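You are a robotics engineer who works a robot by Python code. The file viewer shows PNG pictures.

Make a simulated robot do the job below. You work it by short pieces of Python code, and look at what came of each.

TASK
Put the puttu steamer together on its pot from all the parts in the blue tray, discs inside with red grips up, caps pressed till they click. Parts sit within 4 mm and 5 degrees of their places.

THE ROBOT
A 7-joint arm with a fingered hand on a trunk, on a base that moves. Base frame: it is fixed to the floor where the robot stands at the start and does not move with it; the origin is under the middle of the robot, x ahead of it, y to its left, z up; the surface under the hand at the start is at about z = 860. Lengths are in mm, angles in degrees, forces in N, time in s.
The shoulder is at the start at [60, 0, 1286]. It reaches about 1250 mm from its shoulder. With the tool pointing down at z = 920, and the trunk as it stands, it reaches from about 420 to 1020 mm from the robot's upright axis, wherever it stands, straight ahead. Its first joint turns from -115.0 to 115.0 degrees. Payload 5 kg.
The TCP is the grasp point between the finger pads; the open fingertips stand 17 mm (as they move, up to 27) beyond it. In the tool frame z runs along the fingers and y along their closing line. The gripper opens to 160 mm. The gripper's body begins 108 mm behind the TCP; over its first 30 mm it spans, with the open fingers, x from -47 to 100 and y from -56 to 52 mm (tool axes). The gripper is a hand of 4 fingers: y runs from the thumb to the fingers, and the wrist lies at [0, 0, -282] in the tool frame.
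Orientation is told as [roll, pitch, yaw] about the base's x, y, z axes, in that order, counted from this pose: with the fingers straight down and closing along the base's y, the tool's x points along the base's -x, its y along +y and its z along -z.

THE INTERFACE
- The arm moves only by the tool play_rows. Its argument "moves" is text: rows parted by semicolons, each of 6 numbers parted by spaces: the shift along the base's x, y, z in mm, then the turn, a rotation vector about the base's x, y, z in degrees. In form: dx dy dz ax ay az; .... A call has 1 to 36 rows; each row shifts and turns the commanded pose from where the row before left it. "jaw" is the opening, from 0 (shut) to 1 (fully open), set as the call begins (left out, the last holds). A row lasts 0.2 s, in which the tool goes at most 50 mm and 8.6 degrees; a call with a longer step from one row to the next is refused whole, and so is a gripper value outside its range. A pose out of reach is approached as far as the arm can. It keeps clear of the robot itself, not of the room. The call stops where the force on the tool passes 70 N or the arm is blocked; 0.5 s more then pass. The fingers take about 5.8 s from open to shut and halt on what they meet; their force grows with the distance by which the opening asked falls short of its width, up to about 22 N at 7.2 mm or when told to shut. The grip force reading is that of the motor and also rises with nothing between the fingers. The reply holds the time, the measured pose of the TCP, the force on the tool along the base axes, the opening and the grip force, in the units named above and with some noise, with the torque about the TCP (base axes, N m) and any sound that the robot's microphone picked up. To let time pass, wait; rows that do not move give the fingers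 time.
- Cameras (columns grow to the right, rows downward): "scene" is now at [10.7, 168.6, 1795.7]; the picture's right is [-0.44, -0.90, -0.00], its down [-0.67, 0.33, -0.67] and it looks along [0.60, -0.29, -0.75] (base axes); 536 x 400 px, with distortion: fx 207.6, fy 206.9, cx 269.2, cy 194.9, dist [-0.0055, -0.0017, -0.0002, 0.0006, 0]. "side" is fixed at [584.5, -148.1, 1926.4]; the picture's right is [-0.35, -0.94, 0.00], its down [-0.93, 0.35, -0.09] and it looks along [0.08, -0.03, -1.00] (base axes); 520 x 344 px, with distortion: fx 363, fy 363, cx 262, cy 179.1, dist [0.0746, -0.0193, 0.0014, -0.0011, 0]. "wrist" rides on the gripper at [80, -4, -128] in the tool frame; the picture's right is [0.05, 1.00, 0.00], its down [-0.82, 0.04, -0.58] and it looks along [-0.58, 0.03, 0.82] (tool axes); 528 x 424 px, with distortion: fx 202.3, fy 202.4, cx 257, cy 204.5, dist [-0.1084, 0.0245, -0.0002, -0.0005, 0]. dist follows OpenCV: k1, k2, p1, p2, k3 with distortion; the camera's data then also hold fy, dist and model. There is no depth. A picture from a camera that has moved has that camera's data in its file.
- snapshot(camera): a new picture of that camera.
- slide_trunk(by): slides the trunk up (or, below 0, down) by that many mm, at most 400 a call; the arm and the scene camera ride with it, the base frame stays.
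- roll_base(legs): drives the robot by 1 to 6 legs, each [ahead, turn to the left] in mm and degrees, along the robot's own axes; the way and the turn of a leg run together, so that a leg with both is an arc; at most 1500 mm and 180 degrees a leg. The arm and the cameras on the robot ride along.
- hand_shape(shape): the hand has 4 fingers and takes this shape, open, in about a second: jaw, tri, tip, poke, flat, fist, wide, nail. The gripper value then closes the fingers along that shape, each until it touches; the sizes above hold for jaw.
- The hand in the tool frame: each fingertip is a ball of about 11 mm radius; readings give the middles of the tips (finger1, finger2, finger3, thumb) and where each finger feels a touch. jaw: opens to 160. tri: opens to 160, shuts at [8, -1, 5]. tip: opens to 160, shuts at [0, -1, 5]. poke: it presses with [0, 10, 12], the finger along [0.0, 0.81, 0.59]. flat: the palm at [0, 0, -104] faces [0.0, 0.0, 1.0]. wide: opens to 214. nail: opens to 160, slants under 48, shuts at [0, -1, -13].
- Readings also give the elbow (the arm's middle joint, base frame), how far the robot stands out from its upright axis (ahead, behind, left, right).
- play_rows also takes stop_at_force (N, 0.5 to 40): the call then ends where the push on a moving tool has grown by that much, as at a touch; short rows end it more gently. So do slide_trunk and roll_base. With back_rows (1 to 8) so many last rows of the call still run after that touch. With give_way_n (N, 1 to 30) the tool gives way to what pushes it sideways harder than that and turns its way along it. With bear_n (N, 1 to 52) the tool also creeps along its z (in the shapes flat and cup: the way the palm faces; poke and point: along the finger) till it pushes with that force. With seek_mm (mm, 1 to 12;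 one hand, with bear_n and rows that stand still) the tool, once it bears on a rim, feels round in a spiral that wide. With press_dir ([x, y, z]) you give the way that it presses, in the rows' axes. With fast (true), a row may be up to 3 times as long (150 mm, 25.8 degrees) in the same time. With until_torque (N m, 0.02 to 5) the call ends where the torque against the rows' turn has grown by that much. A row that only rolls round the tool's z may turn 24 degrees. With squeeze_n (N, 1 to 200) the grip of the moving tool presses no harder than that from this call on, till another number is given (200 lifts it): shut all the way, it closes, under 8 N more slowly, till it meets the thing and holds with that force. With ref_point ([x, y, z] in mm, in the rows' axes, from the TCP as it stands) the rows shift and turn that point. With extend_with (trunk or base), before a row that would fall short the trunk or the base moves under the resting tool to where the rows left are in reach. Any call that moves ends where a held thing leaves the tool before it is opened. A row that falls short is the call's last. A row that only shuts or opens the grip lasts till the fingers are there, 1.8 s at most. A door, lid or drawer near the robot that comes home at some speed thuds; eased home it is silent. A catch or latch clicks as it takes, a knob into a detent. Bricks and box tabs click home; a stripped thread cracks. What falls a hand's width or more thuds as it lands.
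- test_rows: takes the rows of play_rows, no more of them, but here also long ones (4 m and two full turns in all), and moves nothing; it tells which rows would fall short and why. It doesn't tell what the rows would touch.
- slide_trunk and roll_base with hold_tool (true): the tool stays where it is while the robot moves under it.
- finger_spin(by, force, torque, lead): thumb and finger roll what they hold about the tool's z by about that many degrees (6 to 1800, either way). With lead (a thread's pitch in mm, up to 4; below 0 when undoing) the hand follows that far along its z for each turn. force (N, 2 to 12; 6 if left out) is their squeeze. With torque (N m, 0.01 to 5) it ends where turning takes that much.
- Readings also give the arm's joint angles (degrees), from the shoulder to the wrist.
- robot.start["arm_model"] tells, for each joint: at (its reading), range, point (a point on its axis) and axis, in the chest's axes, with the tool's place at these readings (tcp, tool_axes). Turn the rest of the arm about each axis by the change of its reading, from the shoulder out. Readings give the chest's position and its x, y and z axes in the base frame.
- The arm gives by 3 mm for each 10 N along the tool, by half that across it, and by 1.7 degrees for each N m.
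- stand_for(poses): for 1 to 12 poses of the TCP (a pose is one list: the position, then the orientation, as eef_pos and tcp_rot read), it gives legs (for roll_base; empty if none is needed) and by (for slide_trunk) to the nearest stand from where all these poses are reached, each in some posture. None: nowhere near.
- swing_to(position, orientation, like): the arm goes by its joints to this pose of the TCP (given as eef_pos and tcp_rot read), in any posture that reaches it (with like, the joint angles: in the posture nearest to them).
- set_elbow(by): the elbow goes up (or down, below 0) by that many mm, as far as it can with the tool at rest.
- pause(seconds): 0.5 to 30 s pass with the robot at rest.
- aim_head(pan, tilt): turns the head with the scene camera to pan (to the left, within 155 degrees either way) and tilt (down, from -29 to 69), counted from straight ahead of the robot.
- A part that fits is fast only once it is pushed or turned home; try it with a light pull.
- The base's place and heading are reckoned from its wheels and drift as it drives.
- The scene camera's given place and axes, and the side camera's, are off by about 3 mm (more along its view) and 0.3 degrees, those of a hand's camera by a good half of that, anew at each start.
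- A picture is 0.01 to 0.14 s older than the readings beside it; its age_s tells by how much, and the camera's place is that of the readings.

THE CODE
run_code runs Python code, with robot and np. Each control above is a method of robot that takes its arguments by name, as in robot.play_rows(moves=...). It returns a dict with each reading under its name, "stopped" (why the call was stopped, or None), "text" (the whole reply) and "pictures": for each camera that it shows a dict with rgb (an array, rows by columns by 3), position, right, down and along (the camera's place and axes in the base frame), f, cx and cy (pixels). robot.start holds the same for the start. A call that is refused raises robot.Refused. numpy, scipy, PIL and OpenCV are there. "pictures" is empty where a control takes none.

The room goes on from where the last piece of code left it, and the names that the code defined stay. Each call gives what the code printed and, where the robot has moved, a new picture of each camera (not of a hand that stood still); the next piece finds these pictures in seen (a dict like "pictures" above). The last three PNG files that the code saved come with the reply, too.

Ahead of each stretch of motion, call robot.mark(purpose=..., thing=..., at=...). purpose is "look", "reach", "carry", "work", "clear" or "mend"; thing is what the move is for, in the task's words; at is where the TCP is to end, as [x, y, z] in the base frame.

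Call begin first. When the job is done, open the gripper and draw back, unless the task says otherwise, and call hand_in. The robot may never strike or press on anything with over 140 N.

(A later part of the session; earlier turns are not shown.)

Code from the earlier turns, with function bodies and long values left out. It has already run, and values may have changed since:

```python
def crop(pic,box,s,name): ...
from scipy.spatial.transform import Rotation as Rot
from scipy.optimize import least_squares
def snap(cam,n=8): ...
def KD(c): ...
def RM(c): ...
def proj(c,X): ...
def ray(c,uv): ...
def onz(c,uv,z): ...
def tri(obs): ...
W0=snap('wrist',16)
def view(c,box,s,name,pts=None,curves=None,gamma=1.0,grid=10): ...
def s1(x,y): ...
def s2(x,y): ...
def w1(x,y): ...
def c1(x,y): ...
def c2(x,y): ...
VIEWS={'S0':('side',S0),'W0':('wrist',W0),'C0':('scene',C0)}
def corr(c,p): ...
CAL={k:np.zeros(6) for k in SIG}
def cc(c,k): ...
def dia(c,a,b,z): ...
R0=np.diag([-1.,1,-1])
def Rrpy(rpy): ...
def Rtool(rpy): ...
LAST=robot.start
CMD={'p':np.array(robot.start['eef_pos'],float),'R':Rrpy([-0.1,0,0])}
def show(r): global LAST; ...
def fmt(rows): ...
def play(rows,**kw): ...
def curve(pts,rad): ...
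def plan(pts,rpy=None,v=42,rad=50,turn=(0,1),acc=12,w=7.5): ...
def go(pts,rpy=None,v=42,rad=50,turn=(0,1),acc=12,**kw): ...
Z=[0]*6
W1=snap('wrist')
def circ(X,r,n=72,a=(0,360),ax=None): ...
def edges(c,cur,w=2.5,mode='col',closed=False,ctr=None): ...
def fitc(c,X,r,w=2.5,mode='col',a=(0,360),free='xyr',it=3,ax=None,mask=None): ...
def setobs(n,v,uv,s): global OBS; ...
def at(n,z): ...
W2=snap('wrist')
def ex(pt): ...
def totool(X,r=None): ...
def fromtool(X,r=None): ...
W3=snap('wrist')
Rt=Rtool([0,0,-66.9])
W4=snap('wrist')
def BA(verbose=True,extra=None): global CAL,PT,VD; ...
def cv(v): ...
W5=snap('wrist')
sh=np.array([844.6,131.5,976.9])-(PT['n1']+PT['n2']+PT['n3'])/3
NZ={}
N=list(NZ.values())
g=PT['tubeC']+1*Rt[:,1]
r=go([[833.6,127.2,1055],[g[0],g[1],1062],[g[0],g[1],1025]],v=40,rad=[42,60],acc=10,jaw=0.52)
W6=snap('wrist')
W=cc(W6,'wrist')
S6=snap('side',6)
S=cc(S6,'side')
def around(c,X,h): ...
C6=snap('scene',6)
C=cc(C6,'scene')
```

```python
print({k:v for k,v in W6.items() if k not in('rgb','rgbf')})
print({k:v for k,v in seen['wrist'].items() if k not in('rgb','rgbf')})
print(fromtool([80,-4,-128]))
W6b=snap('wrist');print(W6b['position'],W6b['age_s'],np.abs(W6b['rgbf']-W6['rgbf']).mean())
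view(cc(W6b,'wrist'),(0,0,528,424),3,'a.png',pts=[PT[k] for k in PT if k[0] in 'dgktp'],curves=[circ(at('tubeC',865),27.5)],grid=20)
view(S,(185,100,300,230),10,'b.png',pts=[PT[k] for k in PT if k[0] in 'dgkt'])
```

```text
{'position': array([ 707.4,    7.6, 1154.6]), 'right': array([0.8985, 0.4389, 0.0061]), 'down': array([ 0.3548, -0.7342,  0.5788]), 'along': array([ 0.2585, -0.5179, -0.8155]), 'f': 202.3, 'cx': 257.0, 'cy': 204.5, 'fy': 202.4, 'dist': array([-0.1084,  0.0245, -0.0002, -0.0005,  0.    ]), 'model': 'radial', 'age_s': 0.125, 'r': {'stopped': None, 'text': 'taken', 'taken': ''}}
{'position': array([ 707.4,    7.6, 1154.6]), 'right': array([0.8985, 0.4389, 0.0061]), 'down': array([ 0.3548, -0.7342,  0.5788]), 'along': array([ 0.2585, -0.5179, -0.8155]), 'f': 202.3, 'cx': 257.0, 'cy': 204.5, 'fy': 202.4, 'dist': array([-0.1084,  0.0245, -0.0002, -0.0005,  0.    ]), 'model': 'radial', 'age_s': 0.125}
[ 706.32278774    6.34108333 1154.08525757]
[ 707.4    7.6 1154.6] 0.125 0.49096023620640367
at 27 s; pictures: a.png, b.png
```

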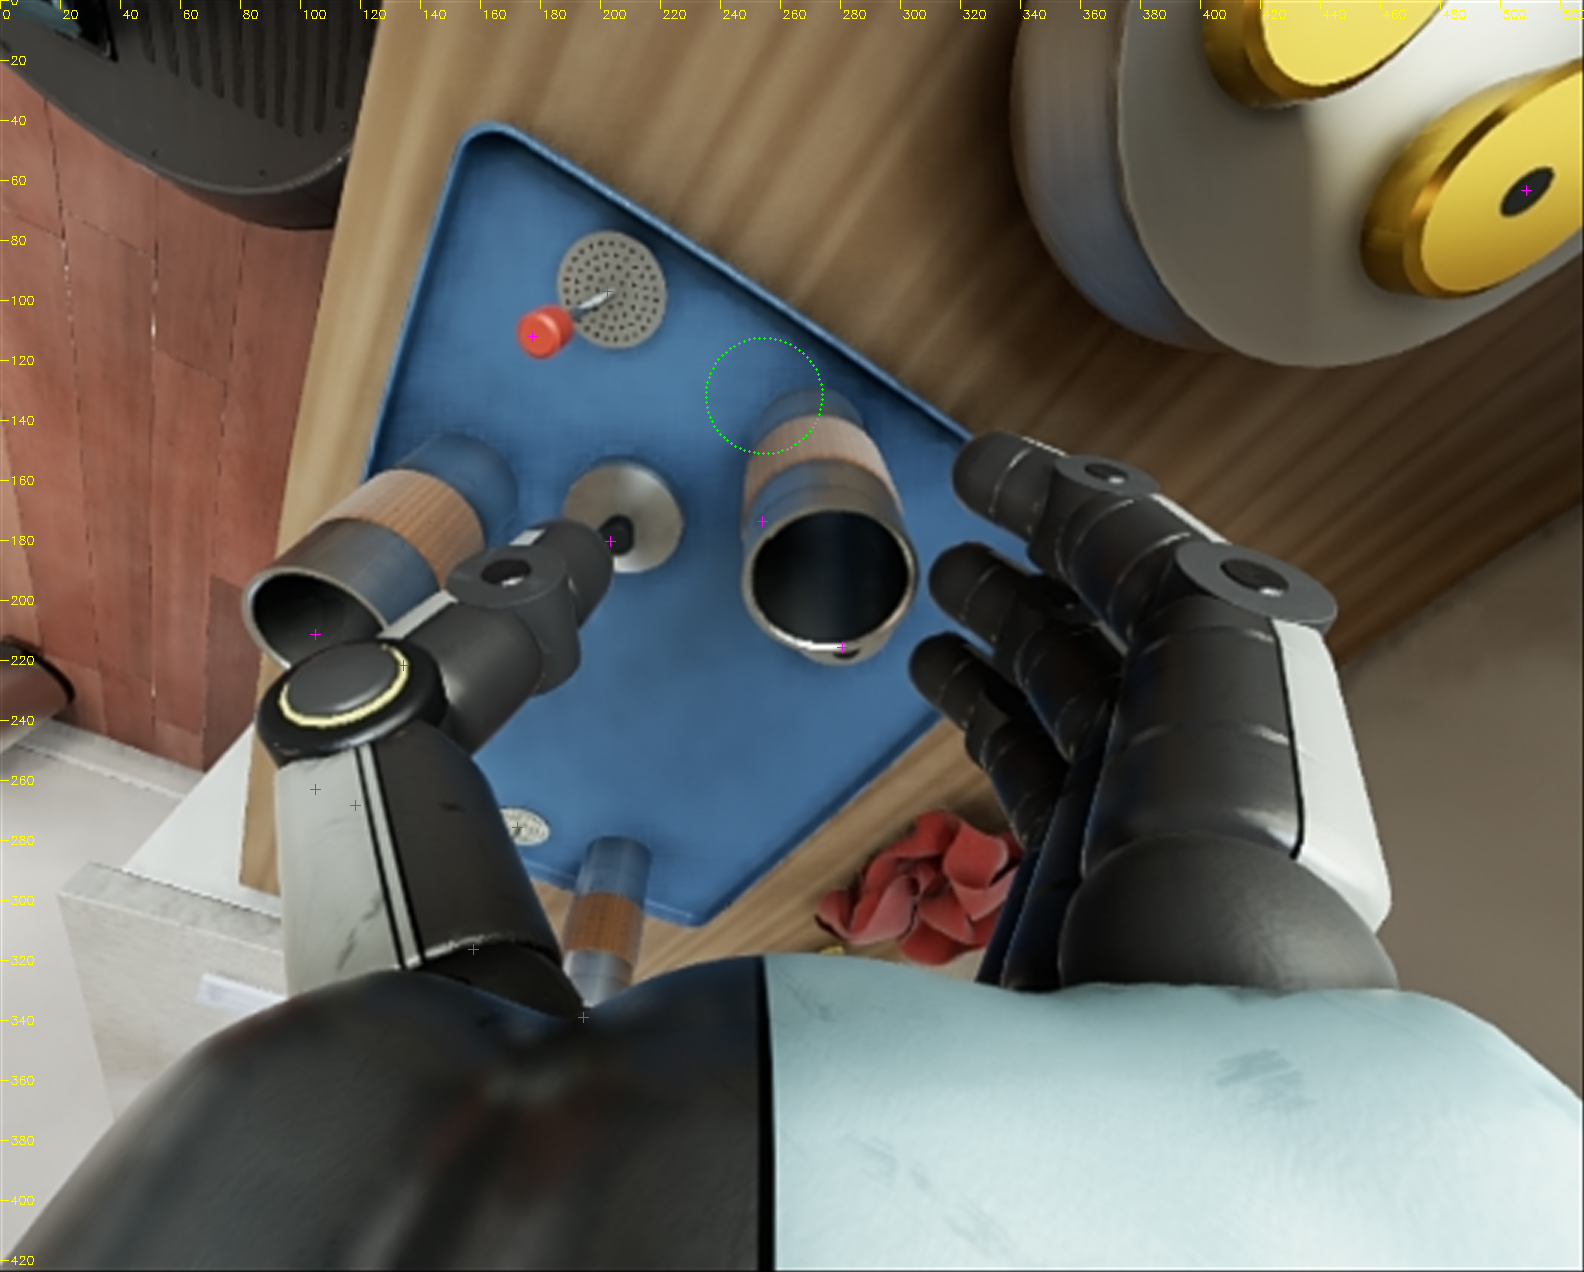

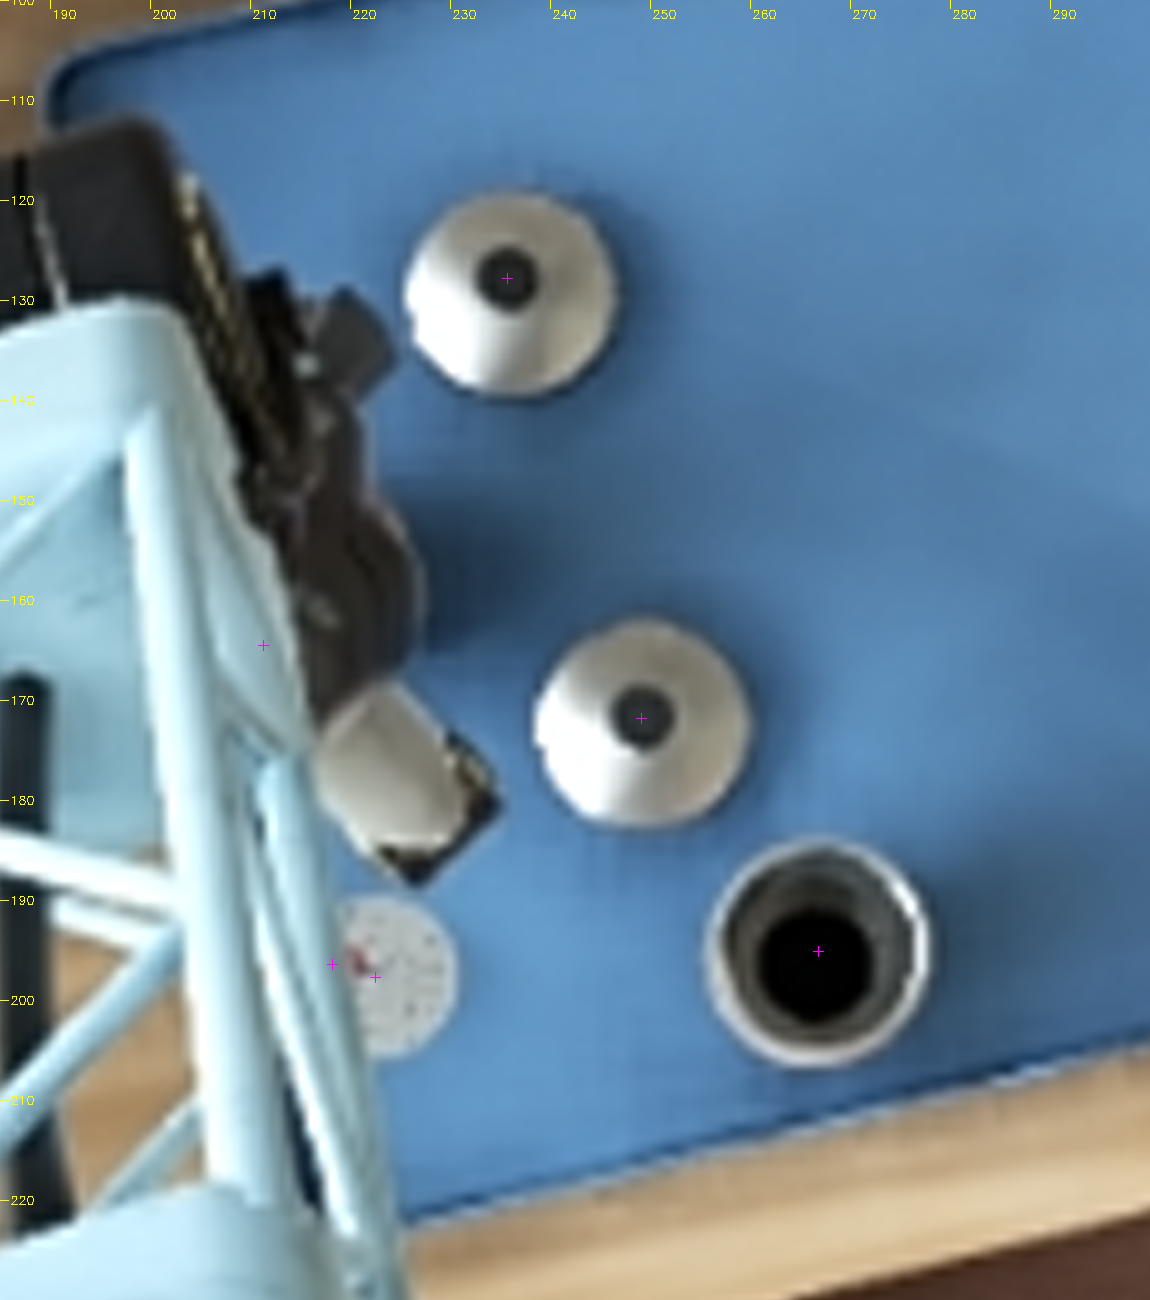

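```python
W=cc(W6,'wrist')
X=onz(W,(276.3,192.5),994); f=fitc(W,X,24.8,mode='up',w=3); print('top',f); tC=f[0]
print('outer',fitc(W,tC,27.5,w=1.2))
print('sleeve low',fitc(W,np.r_[tC[:2],915],28.5,mode=[-1,0,.6],a=(60,180),free='xy',w=3))
print('bottom',fitc(W,np.r_[tC[:2],865],27.5,a=(60,180),free='xy',w=2))
f=fitc(W,PT['discC'],23.7,mode=[-1,0,.6]); print('discC',f); setobs('discC','W6',proj(W,f[0])[0],.15)
f=fitc(W,PT['pn1'],4.9,mode='up'); print('pn1',f); setobs('pn1','W6',proj(W,f[0])[0],.3)
f=fitc(W,PT['tubeB'],24.5,mode='up',a=(30,220),free='xy'); print('tubeB',f); setobs('tubeB','W6',proj(W,f[0])[0],.4)
for n in NZ:
    f=fitc(S,NZ[n],4.7,mode='up',w=1.2); print(n,f); setobs('p'+n,'S6',proj(S,f[0])[0],.12)
ex1=ex
def ex(pt): return ex1(pt)+[(pt['pn%d'%i][2]-976.8)/1. for i in (1,2,3)]
BA(extra=ex)
W=cv('W6');print(fitc(W,tC,24.8,mode='up',w=3))
view(cc(W6,'wrist'),(225,115,330,235),9,'a.png',curves=[circ(np.r_[tC[:2],z],r) for z,r in((994,27.5),(865,27.5),(915,28.5))],gamma=.7)
```

```text
top (array([768.19, -74.33, 994.  ]), 24.73, 0.13, 120)
outer (array([767.72, -75.04, 994.  ]), 27.07, 0.12, 65)
sleeve low (array([768.81, -74.04, 915.  ]), 28.5, 0.14, 40)
bottom (array([768.93, -74.46, 865.  ]), 27.5, 0.1, 38)
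discC (array([659.89, -50.4 , 867.38]), 23.76, 0.13, 109)
pn1 (array([881.96, 104.52, 976.88]), 4.83, 0.04, 120)
tubeB (array([ 618.05, -169.72,  993.84]), 24.5, 0.13, 63)
n1 (array([881.88, 103.89, 976.88]), 4.39, 0.25, 120)
n2 (array([850.14, 177.02, 976.91]), 4.36, 0.25, 120)
n3 (array([802.65, 112.96, 976.91]), 4.5, 0.26, 120)
cost 54.1375239779933 107
side [ 1.31  0.37 -1.68  0.27  0.17  0.12] [2.19 2.12 1.46 0.12 0.12 0.08]
scene [-1.9   0.74 -2.44  0.22  0.27 -0.23] [2.59 2.59 3.24 0.13 0.13 0.16]
wrist [-0.65 -1.13 -2.01  0.08  0.05 -0.05] [0.93 0.84 0.86 0.08 0.09 0.09]
W0 [-0.23 -0.09  0.05 -0.02 -0.04 -0.02]
W1 [ 0.17 -0.5   0.17 -0.01  0.03 -0.02]
W2 [ 0.52 -0.82 -0.34 -0.05 -0.03 -0.01]
W3 [ 0.02  0.65  0.36  0.05 -0.01  0.02]
W4 [ 0.06  0.29  0.09  0.06 -0.02  0.02]
W5 [ 0.14  0.1   0.06  0.01 -0.01  0.01]
W6 [-0.75  0.23 -0.5  -0.01  0.1  -0.01]
capA [ 591.7 -437.2  875.2] [0.9 0.9 1.7]
discA [ 705.2 -453.3  867.7] [0.8 0.8 0.9]
discB [ 602.  -313.3  867.6] [0.9 0.8 0.9]
discC [658.5 -50.8 867.7] [0.9 0.9 1. ]
gripA [ 705.3 -453.2  967.6] [0.8 0.8 0.9]
gripB [ 601.9 -313.3  967.5] [0.9 0.8 0.9]
gripC [658.6 -50.8 967.6] [0.9 1.  0.9]
knobA [ 591.8 -437.2  898.4] [0.9 0.9 1.1]
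knobB [ 832.1 -157.5  898.4] [1.  1.  1.1]
knobC [ 699.1 -149.8  898.4] [1.  1.  1.1]
lid [ 744.1 -307.4  877.1] [0.9 0.9 0.7]
n1 [ 780.8 -334.7  896. ] [0.8 0.8 0.9]
n2 [ 749.3 -261.5  896. ] [0.8 0.8 0.9]
n3 [ 701.7 -325.3  896. ] [0.8 0.8 0.9]
pn1 [882.1 104.3 976.9] [1.  1.  0.6]
pn2 [850.6 177.5 976.8] [1.1 1.1 0.8]
pn3 [803.  113.5 976.4] [1.  1.1 0.6]
pot [844.4 131.4 955. ] [1.1 1.1 2. ]
tubeA [ 790.2 -457.6  994.2] [0.9 0.8 0.9]
tubeB [ 616.1 -171.3  994. ] [0.9 1.  0.9]
tubeC [740.2 -64.5 994.2] [1.  1.  0.9]
(array([767.57, -75.27, 994.  ]), 24.88, 0.13, 120)
at 27 s; pictures: a.png
```

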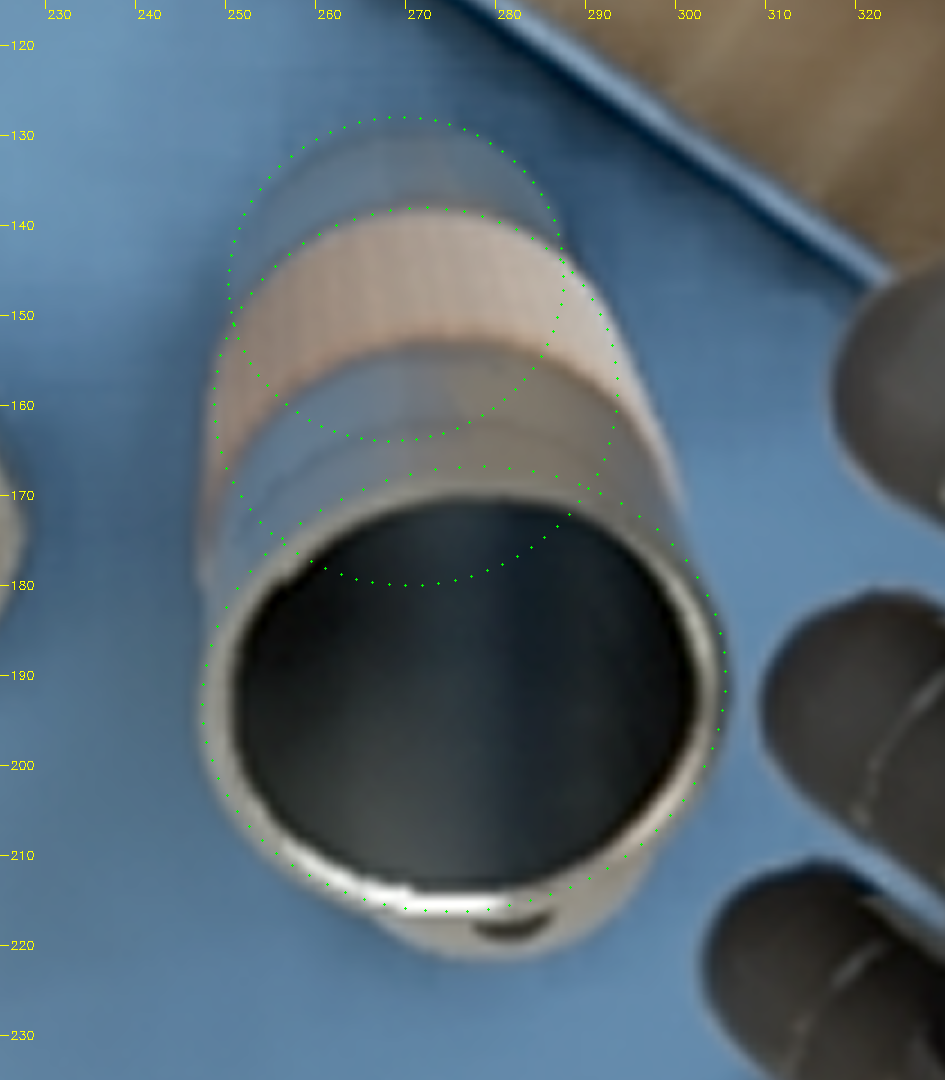

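```python
tC=np.array([767.8,-74.9,994.1])
g=tC+1*Rt[:,1]
robot.mark(purpose='reach',thing='first steamer tube',at=[g[0],g[1],983])
r=go([[g[0],g[1],1019]],v=15,acc=7)
W=cc(snap('wrist',4),'wrist');f=fitc(W,tC,24.8,mode='up',w=4);print(f,totool(f[0]))
if np.linalg.norm(f[0]-tC)<3 and f[2]<.25 and f[3]>100:
    r=go([[g[0],g[1],983]],v=16,acc=7)
    W7=snap('wrist',4);W=cc(W7,'wrist');f=fitc(W,tC,24.8,mode='up',w=4);print(f,totool(f[0]))
```

```text
stopped: None; time: 28.4; eef_pos: [769.2, -75.4, 1019.6]; tcp_rot: [0.2, 0.0, -66.9]; force: [0.0, 0.2, -0.1]; torque: [-0.01, -0.03, 0.02]; width: 82.5; finger_force: 0.1; shape: jaw; fingertips: [[30.3, 51.6, 5.7], [0.1, 51.8, 5.2], [-30.1, 52.6, 5.0], [0.5, -54.3, 3.9]]; joint angles: [9.5, 43.6, 4.8, 95.0, -4.9, 41.4, -25.4]; joints allow a turn about the tool's z of: [240.0, -190.0]; robot x, y, heading: [-4.4, -1.4, 0.0]; chest position: [-1.1, 0.1, 1284.8]
  CMD [ 768.7  -74.5 1019. ] [  0.    0.  -66.9]
(array([766.85, -74.93, 994.1 ]), 24.71, 0.11, 120) [ 1.35430833 -2.06618164 25.49294299]
stopped: None; time: 29.8; eef_pos: [770.3, -74.1, 982.8]; tcp_rot: [0.2, 0.0, -66.9]; force: [0.5, -1.0, 0.0]; torque: [0.0, 0.0, 0.0]; width: 82.5; finger_force: 0.0; shape: jaw; fingertips: [[30.3, 51.6, 5.7], [0.1, 51.8, 5.2], [-30.1, 52.6, 5.0], [0.5, -54.3, 3.9]]; joint angles: [9.3, 46.6, 4.5, 95.0, -5.2, 38.5, -25.2]; joints allow a turn about the tool's z of: [240.0, -190.0]; robot x, y, heading: [-4.4, -1.4, 0.0]; chest position: [-1.1, 0.1, 1284.8]
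  CMD [768.7 -74.5 983. ] [  0.    0.  -66.9]
(array([766.32, -74.56, 994.1 ]), 24.53, 0.12, 120) [  1.13838384  -3.80189687 -11.31334002]
at 30 s; pictures: scene, wrist, side
```

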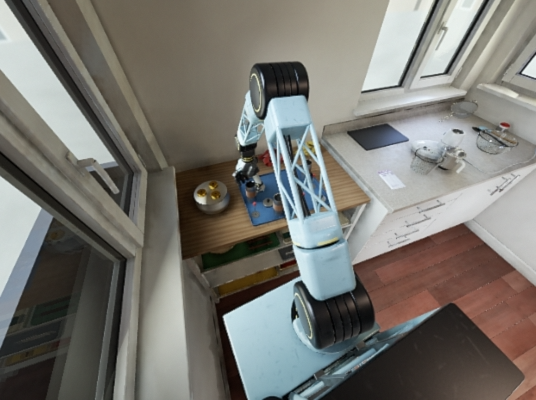

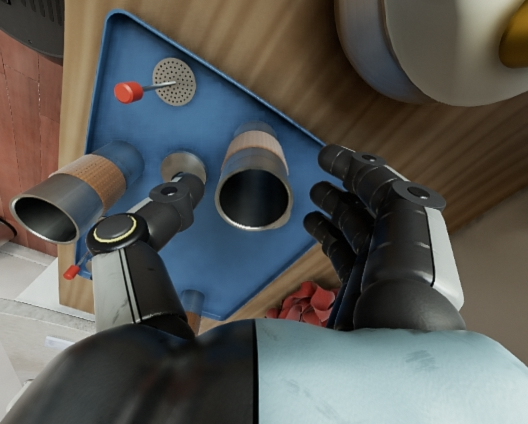

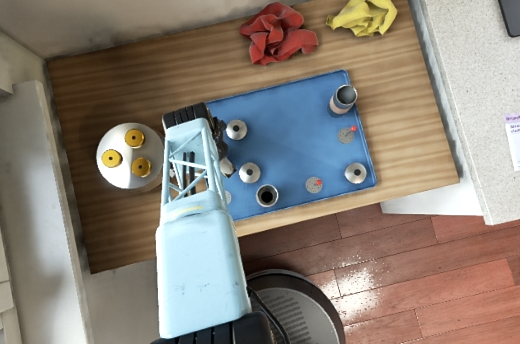

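```python
LOG=[(W0,[499.5,-397,1168.1],[-.2,0,0]),(W1,[734.1,-311.6,984.2],[0,0,-66.8]),(W2,[733.6,-311.9,894.6],[.1,0,-66.8]),(W3,[734.4,-311.5,935.3],[0,0,-67]),(W4,[854.2,83.9,1055.3],[0,-.1,-67]),(W5,[833.6,127.2,994.7],[.3,-.1,-66.9]),(W6,[741.8,-65.5,1026.1],[.2,0,-66.9]),(W7,[770.3,-74.1,982.8],[.2,0,-66.9])]
pp=np.array([(c['position']-p)@Rtool(o) for c,p,o in LOG]); print(pp.round(1),pp.mean(0))
RR=Rot.from_matrix([RM(c)@Rtool(o) for c,p,o in LOG]); Rm=RR.mean(); print(np.degrees((RR*Rm.inv()).as_rotvec()).round(2),Rm.as_matrix())
MP=np.clip(pp.mean(0),[79.5,-4.5,-128.5],[80.5,-3.5,-127.5]); MR=Rm.as_matrix()
def tc(c):
    d=dict(c); d['position']=MP; d['right'],d['down'],d['along']=MR; return corr(d,CAL['wrist'])
def campose(c):
    R=RM(c).T@MR; return (c['position']-R@MP).round(1),Rot.from_matrix(R@R0).as_euler('xyz',degrees=True).round(2)
for c,p,o in LOG: print(campose(c),p,o)
T=tc(W7)
print(fitc(T,[0,-2,-11],24.8,mode='up',w=4,free='xyz'),fitc(T,[0,-2,-11],24.8,mode='up',w=4))
cu=[circ(t,11,60,ax=np.array(t)-T['position']) for t in LAST['fingertips']]
view(T,(140,120,370,250),7,'a.png',curves=cu,gamma=.6)
```

```text
[[  80.2   -4.3 -129.4]
 [  80.4   -2.8 -130.4]
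 [  78.6   -3.  -129.5]
 [  80.4   -3.9 -129.5]
 [  80.1   -2.6 -130.6]
 [  78.8   -1.7 -129.8]
 [  80.7   -2.5 -128.5]
 [  79.7   -4.6 -128.3]] [  79.87251618   -3.17277343 -129.51326325]
[[ 0.06 -0.06 -0.03]
 [ 0.07  0.05 -0.1 ]
 [-0.01  0.13 -0.04]
 [-0.07 -0.07  0.13]
 [-0.06 -0.01  0.1 ]
 [-0.11 -0.   -0.07]
 [ 0.07 -0.08 -0.09]
 [ 0.04  0.04  0.09]] [[ 5.16817553e-02  9.98663440e-01 -5.73662244e-04]
 [-8.15188627e-01  4.18549268e-02 -5.77681286e-01]
 [-5.76885170e-01  3.03232258e-02  8.16262215e-01]]
(array([ 499.3, -397.6, 1169.1]), array([-0.14, -0.06,  0.01])) [499.5, -397, 1168.1] [-0.2, 0, 0]
(array([ 734.4, -311. ,  986.2]), array([ 2.000e-02, -7.000e-02, -6.691e+01])) [734.1, -311.6, 984.2] [0, 0, -66.8]
(array([ 734.3, -313. ,  895.6]), array([ 2.000e-02,  0.000e+00, -6.691e+01])) [733.6, -311.9, 894.6] [0.1, 0, -66.8]
(array([ 733.9, -310.9,  936.2]), array([-2.000e-02,  7.000e-02, -6.685e+01])) [734.4, -311.5, 935.3] [0, 0, -67]
(array([ 854.9,   84.6, 1057.4]), array([-5.000e-02, -4.000e-02, -6.691e+01])) [854.2, 83.9, 1055.3] [0, -0.1, -67]
(array([835.6, 127.2, 995.9]), array([ 3.400e-01,  1.000e-02, -6.696e+01])) [833.6, 127.2, 994.7] [0.3, -0.1, -66.9]
(array([ 742.6,  -64.4, 1026.2]), array([ 3.200e-01, -6.000e-02, -6.693e+01])) [741.8, -65.5, 1026.1] [0.2, 0, -66.9]
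(array([769.3, -74.9, 982.7]), array([ 1.200e-01, -5.000e-02, -6.684e+01])) [770.3, -74.1, 982.8] [0.2, 0, -66.9]
(array([  0.55,  -2.6 , -10.12]), 24.8, 0.1, 120) (array([  1.15,  -2.61, -11.  ]), 24.62, 0.11, 120)
at 30 s; pictures: a.png
```

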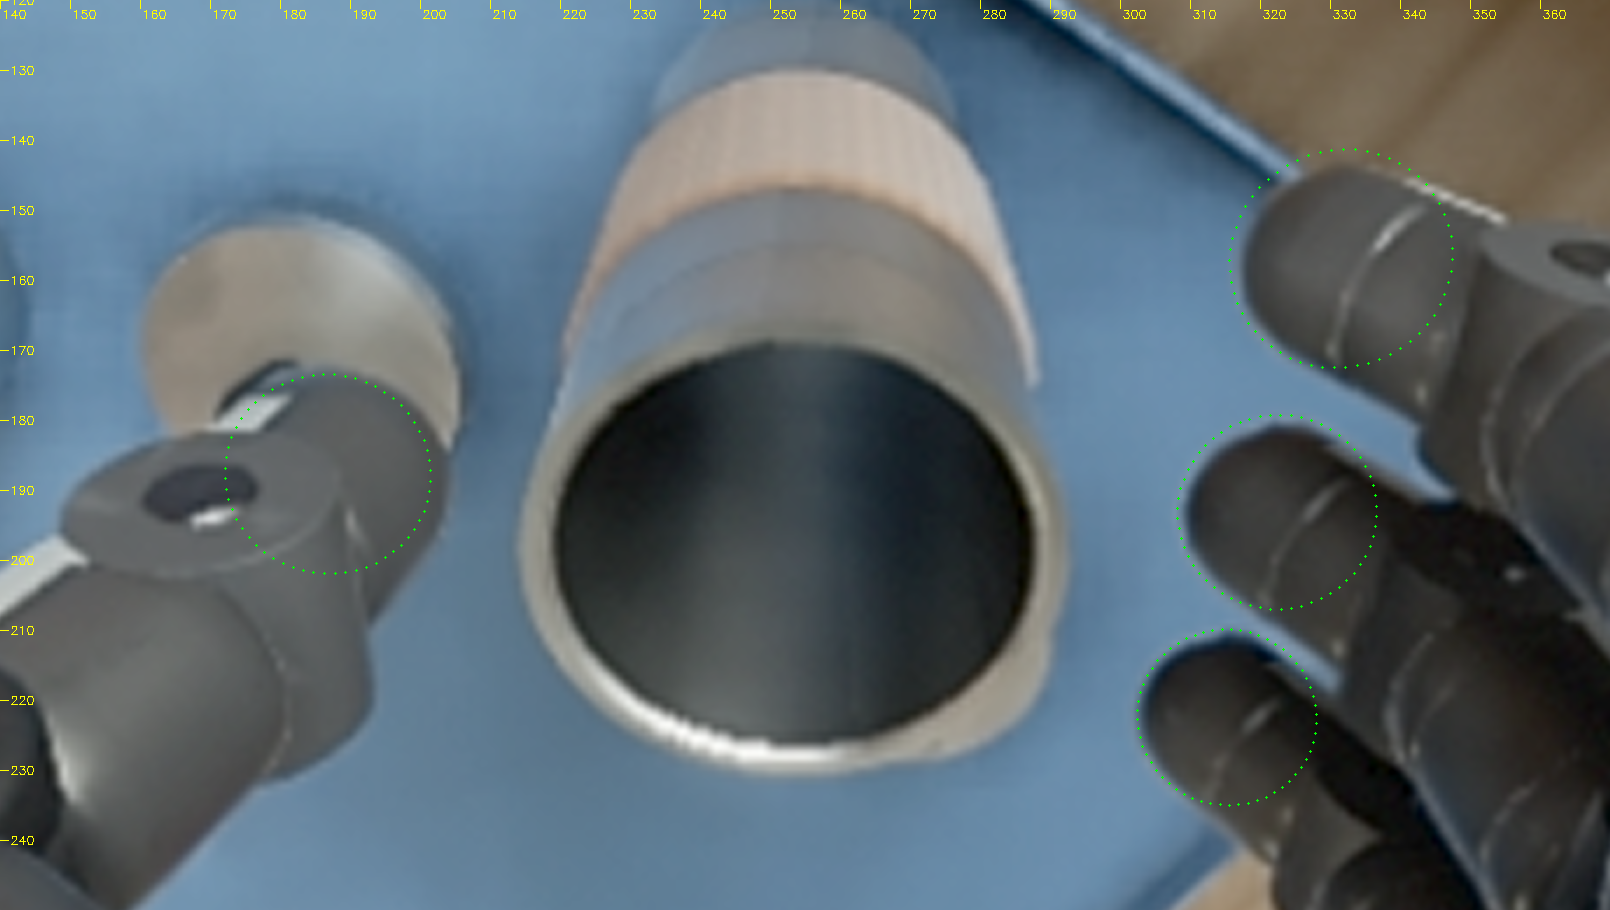

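```python
d=Rt@np.array([.5,-2.1,0])
r=play([[d[0],d[1],0,0,0,0]]+[Z]*4,jaw=0.14)
W8=snap('wrist',4);T=tc(W8);print(fitc(T,[0,-1,-11],24.7,mode='up',w=4,free='xyz'))
```

```text
stopped: None; time: 31.3; eef_pos: [768.3, -75.0, 983.6]; tcp_rot: [0.3, -0.1, -66.9]; force: [0.1, -0.2, 0.2]; mean force: [-0.24, -0.14, 0.62]; torque: [0.02, -0.01, -0.02]; width: 44.9; finger_force: 22.0; shape: jaw; fingertips: [[29.9, 25.4, 4.6], [0.8, 40.2, 6.9], [-29.7, 25.2, 4.5], [-0.3, -32.8, 2.7]]; touch: [[22.9, 20.3, 3.9], [-1.0, 32.8, 6.2], [-22.6, 19.4, 3.8], [1.6, -23.1, 3.1]]; joint angles: [9.4, 46.4, 4.6, 95.4, -5.2, 38.2, -25.2]; joints allow a turn about the tool's z of: [240.0, -190.0]; robot x, y, heading: [-4.4, -1.4, 0.0]; chest position: [-1.1, 0.1, 1284.8]
  CMD [766.6 -74.9 983. ] [  0.    0.  -66.9]
(array([  9.  ,   2.08, -20.97]), 24.7, 0.22, 64)
at 31 s; pictures: scene, wrist, side
```

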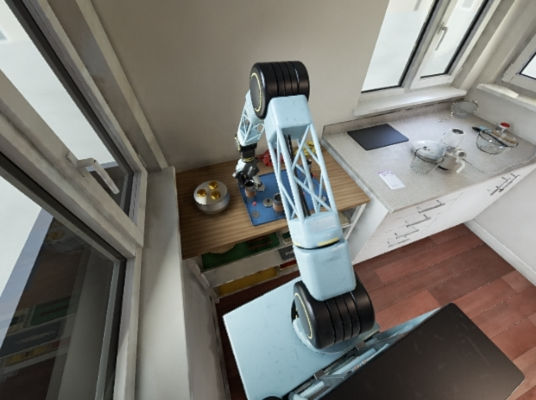

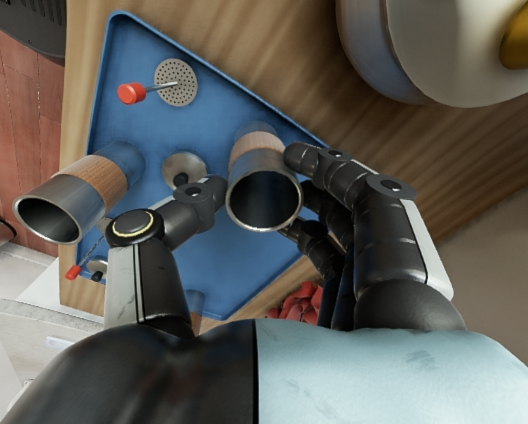

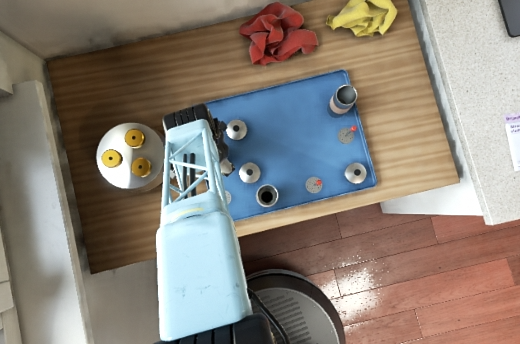

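```python
T7=tc(W7); t7=fitc(T7,[0.8,-2.6,-10.6],24.7,mode='up',w=3,free='xyz'); print(t7)
t7=t7[0]
ax7=np.array([0,0,-1.])@Rtool([.15,0,-66.9])
TM=[]
for dz,rr,mode,a in ((35,27.5,[1,0,-1],(-55,55)),(79,28.5,[-1,0,1],(-62,62)),(129.5,27.2,'col',(-60,60))):
    for fr in ('z','yzr'):
        f=fitc(T7,t7+ax7*dz,rr,mode=mode if dz!=35 else [1,0,-1],a=a,free=fr,w=3); print(dz,fr,f,f[0]-t7-ax7*dz)
        if fr=='z': TM.append((f[0][2]-t7[2],rr,mode,a))
print(TM)
def fitmodel(c,X,ax,parts,w=3,it=4,prior=None):
    X=np.array(X,float); ax=np.array(ax,float); sg=np.sign(ax[2])
    p=np.r_[X,ax[:2]/abs(ax[2])]
    def un(p):
        a=np.r_[p[3:5],sg]; return p[:3],a/np.linalg.norm(a)
    for k in range(it):
        X,ax=un(p); D=[]
        for dz,rr,mode,a in parts:
            E=edges(c,circ(X+ax*dz,rr,max(12,int((a[1]-a[0])/3)),a,ax),w if k<it-1 else 1.3,mode,ctr=X+ax*dz)
            D.append(ray(c,E) if len(E) else np.zeros((0,3)))
        def f(p):
            X,ax=un(p); out=[]
            for (dz,rr,mode,a),d in zip(parts,D):
                Y=X+ax*dz; Q=c['position']+d*(((Y-c['position'])@ax)/(d@ax))[:,None]
                out.append((np.linalg.norm(Q-Y,axis=1)-rr)*c['f']/np.linalg.norm(Y-c['position']))
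            if prior: out.append(prior(p))
            return np.concatenate(out)
        s=least_squares(f,p,loss='cauchy',f_scale=.3,x_scale=[1,1,1,.01,.01]); p=s.x
    X,ax=un(p)
    print('fit',X.round(2),'tilt',np.degrees(ax[:2]).round(2),'res',np.median(np.abs(s.fun)).round(2),[len(d) for d in D])
    return X,ax
TUBE=[(0,24.7,'up',(0,360))]+TM
fitmodel(T7,t7,ax7,TUBE)
robot.mark(purpose='carry',thing='first steamer tube onto its nozzle',at=[878,102,1077])
r=go([CMD['p']+[0,0,50]],v=20,acc=6)
def tubeinhand(name='a.png',y0=4.5,ty=-.033):
    global Wl
    Wl=snap('wrist',6);T=tc(Wl)
    X,ax=fitmodel(T,[.5,y0,-10.6],[0,ty,1],TUBE,w=4)
    print('bottom',(X+ax*129.5).round(2))
    view(T,(205,95,325,240),8,name,curves=[circ(X+ax*dz,rr,40,a,ax) for dz,rr,m,a in TUBE],gamma=.7)
    return X,ax
X,ax=tubeinhand()
```

```text
(array([  0.89,  -2.61, -10.63]), 24.7, 0.09, 120)
35 z (array([ 0.89, -2.7 , 22.82]), 27.5, 0.07, 36) [ 0.          0.00162968 -1.54988006]
35 yzr (array([ 0.89, -2.82, 23.33]), 27.35, 0.01, 36) [ 0.         -0.11837032 -1.03988006]
79 z (array([ 0.89, -2.82, 68.6 ]), 28.5, 0.18, 41) [ 0.         -0.00317872  0.23027073]
79 yzr (array([ 0.89, -2.56, 64.7 ]), 29.45, 0.07, 41) [ 0.          0.25682128 -3.66972927]
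129.5 z (array([  0.89,  -2.95, 118.23]), 27.2, 0.2, 40) [ 0.         -0.00097018 -0.63955621]
129.5 yzr (array([  0.89,  -2.93, 114.3 ]), 27.87, 0.16, 39) [ 0.          0.01902982 -4.56955621]
[(np.float64(33.45), 27.5, [1, 0, -1], (-55, 55)), (np.float64(79.22999999999999), 28.5, [-1, 0, 1], (-62, 62)), (np.float64(128.86), 27.2, 'col', (-60, 60))]
fit [  0.9   -2.63 -10.63] tilt [-0.   -0.07] res 0.14 [120, 36, 41, 40]
stopped: None; time: 33.1; eef_pos: [768.1, -74.3, 1033.3]; tcp_rot: [0.2, 0.0, -66.9]; force: [0.4, 0.0, -1.2]; torque: [-0.01, -0.02, -0.05]; width: 42.5; finger_force: 21.8; shape: jaw; fingertips: [[29.4, 23.1, 5.2], [0.3, 39.3, 7.0], [-30.2, 22.8, 4.1], [-0.3, -32.8, 2.7]]; touch: [[24.5, 18.9, 4.5], [-1.6, 31.8, 6.3], [-23.1, 18.8, 4.6], [1.1, -24.0, 4.6]]; joint angles: [9.6, 42.4, 5.0, 95.3, -4.9, 42.2, -25.5]; joints allow a turn about the tool's z of: [240.0, -190.0]; robot x, y, heading: [-4.4, -1.4, 0.0]; chest position: [-0.9, 0.1, 1284.8]
  CMD [ 766.6  -74.9 1033. ] [  0.    0.  -66.9]
fit [  0.65   5.05 -10.84] tilt [ 0.   -3.01] res 0.18 [120, 28, 41, 40]
bottom [  0.65  -1.75 118.48]
at 33 s; pictures: scene, wrist, side, a.png
```

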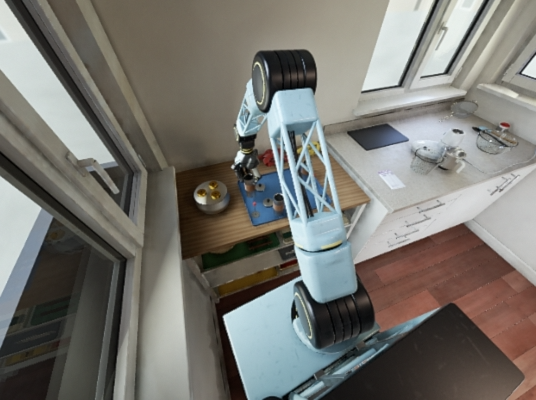

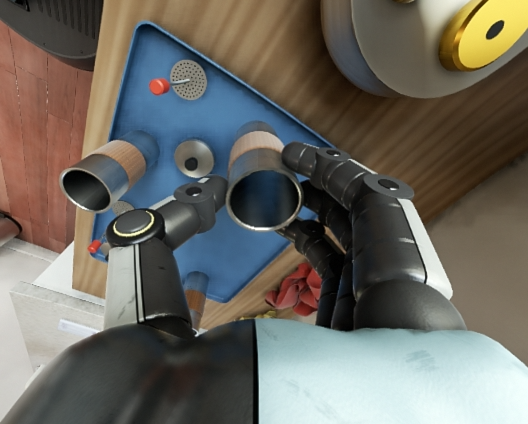

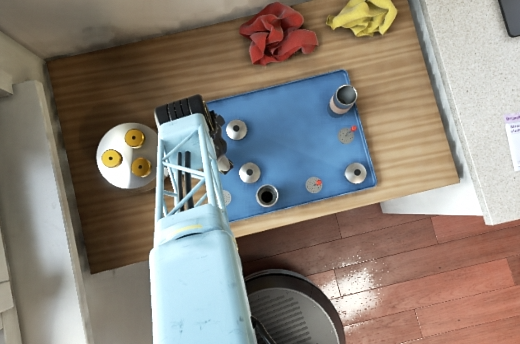

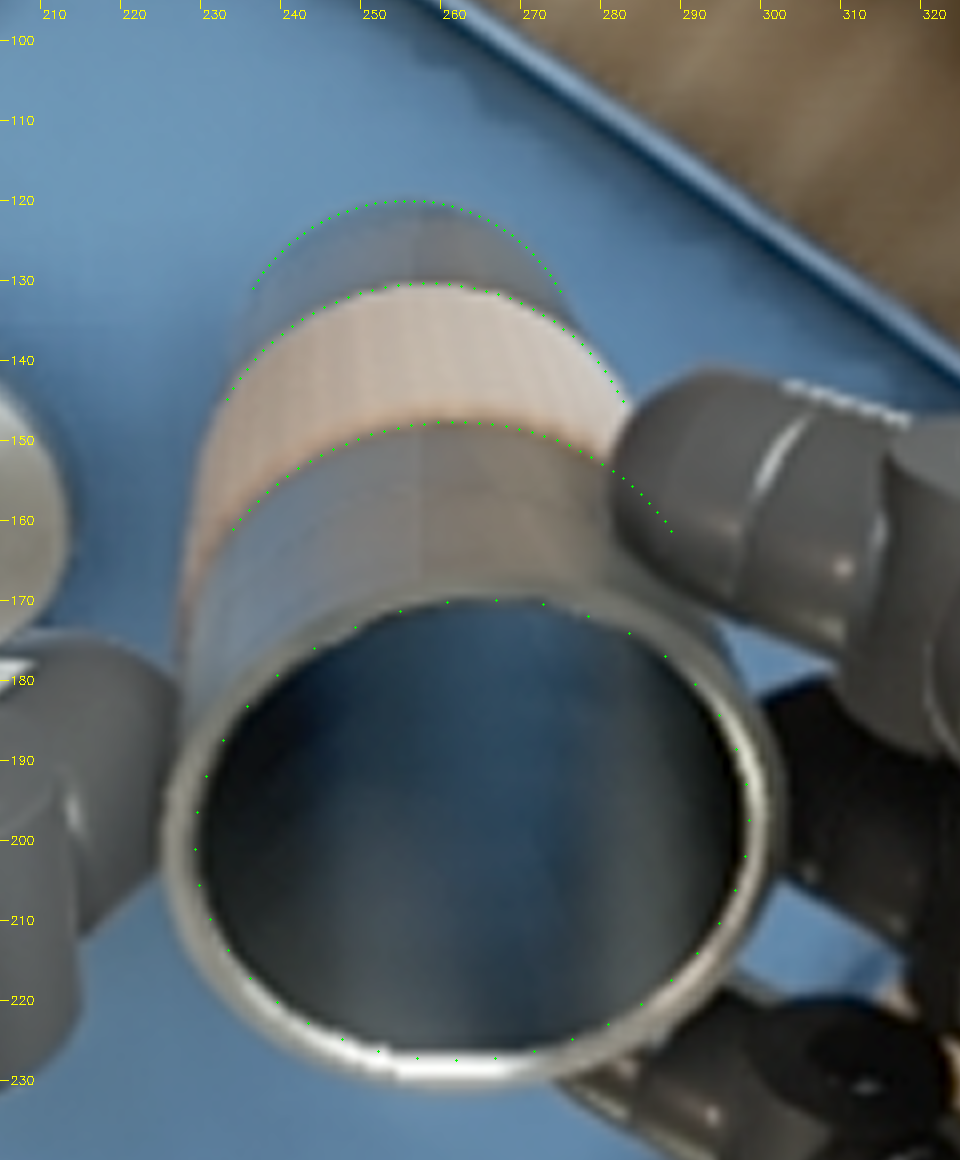

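```python
def posefor(Xt,ax,target,yaw):
    a=Rtool([0,0,yaw])@ax; d=np.array([0,0,-1.]); v=np.cross(a,d)
    R=Rot.from_rotvec(v/max(np.linalg.norm(v),1e-9)*np.arcsin(np.linalg.norm(v)))*Rrpy([0,0,yaw])
    return np.array(target)-R.as_matrix()@R0@Xt, R.as_euler('xyz',degrees=True)
B=X+ax*129.5
p,o=posefor(B,ax,at('pn1',992),-66.9); print(p,o)
r=go([[CMD['p'][0],CMD['p'][1],1128],[p[0],p[1],1130],p],o,v=32,rad=[60,40],acc=8)
X,ax=tubeinhand(y0=5,ty=-.052)
def nozrel(c,names,target):
    W=cc(c,'wrist'); d=[]
    for n in names:
        f=fitc(W,PT[n],4.9,mode='up',w=3); print(n,f,(f[0]-PT[n]).round(2)); d.append(f[0]-PT[n])
    return PT[target]+np.mean(d,0)
def t2w(c,Xt):
    R=RM(c).T@MR; return c['position']+R@(np.array(Xt)-MP)
tg=nozrel(Wl,['pn2','pn3'],'pn1'); b=t2w(Wl,X+ax*129.5); print(tg,b,t2w(Wl,X),campose(Wl))
```

```text
[ 878.24894488  101.966135   1110.4108258 ] [ 3.01066382e+00 -1.82713777e-03 -6.69000480e+01]
stopped: None; time: 36.0; eef_pos: [879.3, 101.2, 1111.3]; tcp_rot: [2.9, 0.1, -67.1]; force: [0.9, -0.4, -2.0]; torque: [-0.03, 0.04, -0.02]; width: 41.9; finger_force: 22.3; shape: jaw; fingertips: [[29.4, 23.1, 5.2], [0.3, 39.3, 7.0], [-30.2, 22.8, 4.1], [0.0, -33.8, 3.7]]; touch: [[22.5, 19.0, 5.4], [-1.3, 32.0, 6.2], [-23.4, 19.2, 3.4], [0.7, -23.9, 3.6]]; joint angles: [-3.3, 47.2, 6.0, 74.1, -4.4, 56.1, -13.2]; joints allow a turn about the tool's z of: [220.0, -180.0]; robot x, y, heading: [-4.4, -1.4, 0.0]; chest position: [-1.1, 0.3, 1284.8]
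  CMD [ 878.2  102.  1110.4] [  3.   -0.  -66.9]
fit [  0.47   4.56 -10.41] tilt [ 0.22 -2.14] res 0.15 [120, 28, 33, 36]
bottom [  0.97  -0.28 119.  ]
pn2 (array([849.73, 177.64, 976.81]), 4.84, 0.1, 120) [-0.87  0.14  0.  ]
pn3 (array([802.16, 113.88, 976.4 ]), 4.86, 0.11, 120) [-0.85  0.34  0.  ]
[881.24909826 104.5622535  976.89256912] [884.36834293 105.82160558 993.61765058] [ 882.84386724  104.85865453 1123.10509668] (array([ 879.3,  102.8, 1112.5]), array([  2.93,  -0.09, -67.1 ]))
at 36 s; pictures: scene, wrist, side, a.png
```

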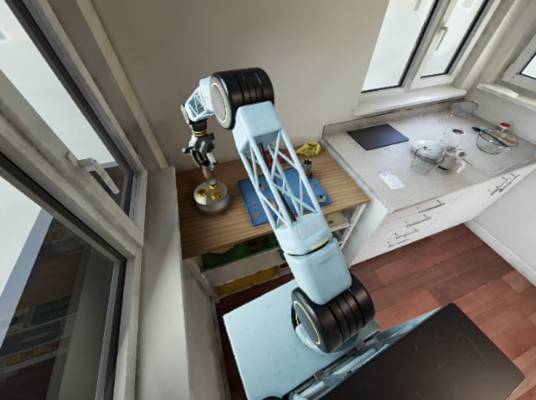

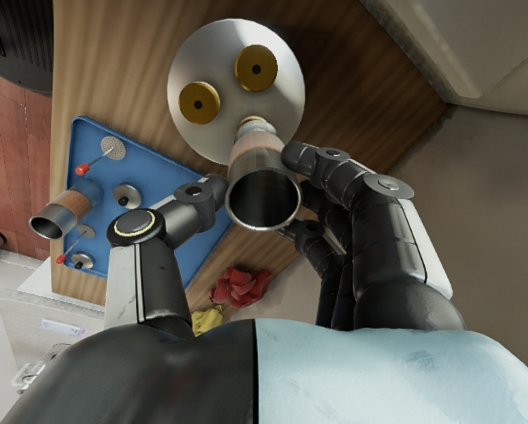

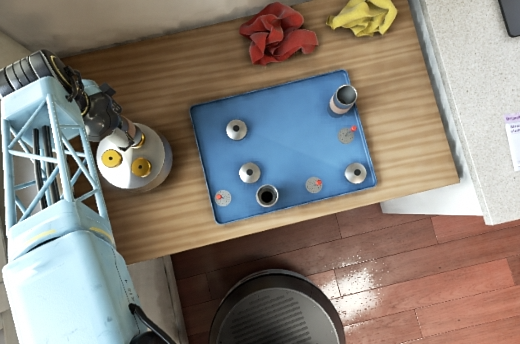

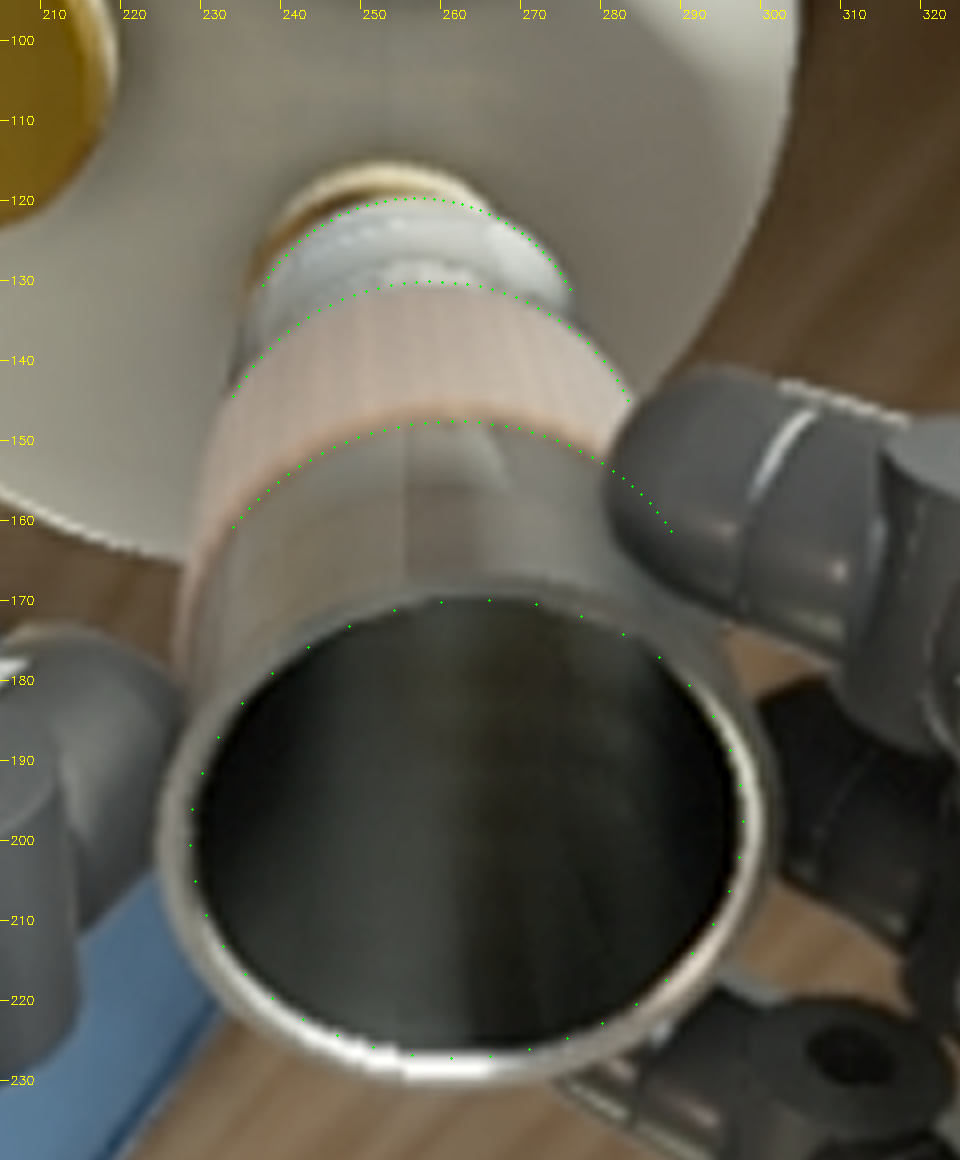

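```python
def alignrows(c,Bt,axt,tg,dz,n=2,rotgain=1.):
    b=t2w(c,Bt); a=t2w(c,Bt+axt)-b; tcp=t2w(c,[0,0,0])
    v=np.cross(a,[0,0,-1.])*rotgain; b2=tcp+Rot.from_rotvec(v).apply(b-tcp)
    d=np.r_[(tg-b2)[:2],dz]; print('align',d.round(2),np.degrees(v).round(2))
    return [list(np.r_[d,np.degrees(v)]/n)]*n
r=play(alignrows(Wl,X+ax*129.5,ax,tg,-12,3))
r=play([[0,0,-2.5,0,0,0]]*8+[[0,0,-1.2,0,0,0]]*7,stop_at_force=5)
```

```text
align [ -1.72  -0.38 -12.  ] [-0.43  0.67  0.  ]
stopped: None; time: 37.1; eef_pos: [877.6, 102.3, 1100.1]; tcp_rot: [2.6, -0.3, -67.1]; force: [-0.1, -0.3, -1.4]; torque: [0.01, 0.02, -0.01]; width: 41.9; finger_force: 21.8; shape: jaw; fingertips: [[29.4, 23.1, 5.2], [0.3, 39.3, 7.0], [-30.2, 22.8, 4.1], [0.0, -33.8, 3.7]]; touch: [[23.0, 18.1, 5.4], [-0.6, 32.0, 6.6], [-23.1, 19.6, 4.4], [0.5, -24.2, 3.6]]; joint angles: [-3.6, 47.8, 5.7, 74.6, -4.7, 55.2, -12.9]; joints allow a turn about the tool's z of: [220.0, -180.0]; robot x, y, heading: [-4.4, -1.4, 0.0]; chest position: [-1.1, 0.2, 1284.8]
  CMD [ 876.5  101.6 1098.4] [  2.2  -0.1 -66.9]
stopped: stopped in row 12: the force on the tool changed by as much as was asked; the commanded pose now lies on the row's line, as far along as the tool got; time: 40.1; eef_pos: [876.8, 101.8, 1078.7]; tcp_rot: [2.6, -0.3, -67.1]; force: [-0.9, 0.0, 1.4]; torque: [-0.01, 0.08, 0.0]; width: 42.1; finger_force: 22.2; shape: jaw; fingertips: [[29.4, 23.1, 5.2], [0.3, 39.3, 7.0], [-30.3, 23.2, 3.9], [0.0, -33.8, 3.7]]; touch: [[24.5, 18.7, 4.7], [0.1, 31.6, 5.8], [-23.0, 18.2, 3.8], [1.2, -24.2, 4.1]]; joint angles: [-3.7, 49.1, 5.6, 75.0, -4.8, 53.6, -12.9]; joints allow a turn about the tool's z of: [220.0, -190.0]; robot x, y, heading: [-4.4, -1.4, 0.0]; chest position: [-1.2, 0.2, 1284.8]; stopped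 in row 12: the force on the tool changed by as much as was asked; the commanded pose now lies on the row's line, as far along as the tool got
  CMD [ 876.8  101.8 1078.7] [  2.2  -0.1 -66.9]
at 40 s; pictures: scene, wrist, side
```

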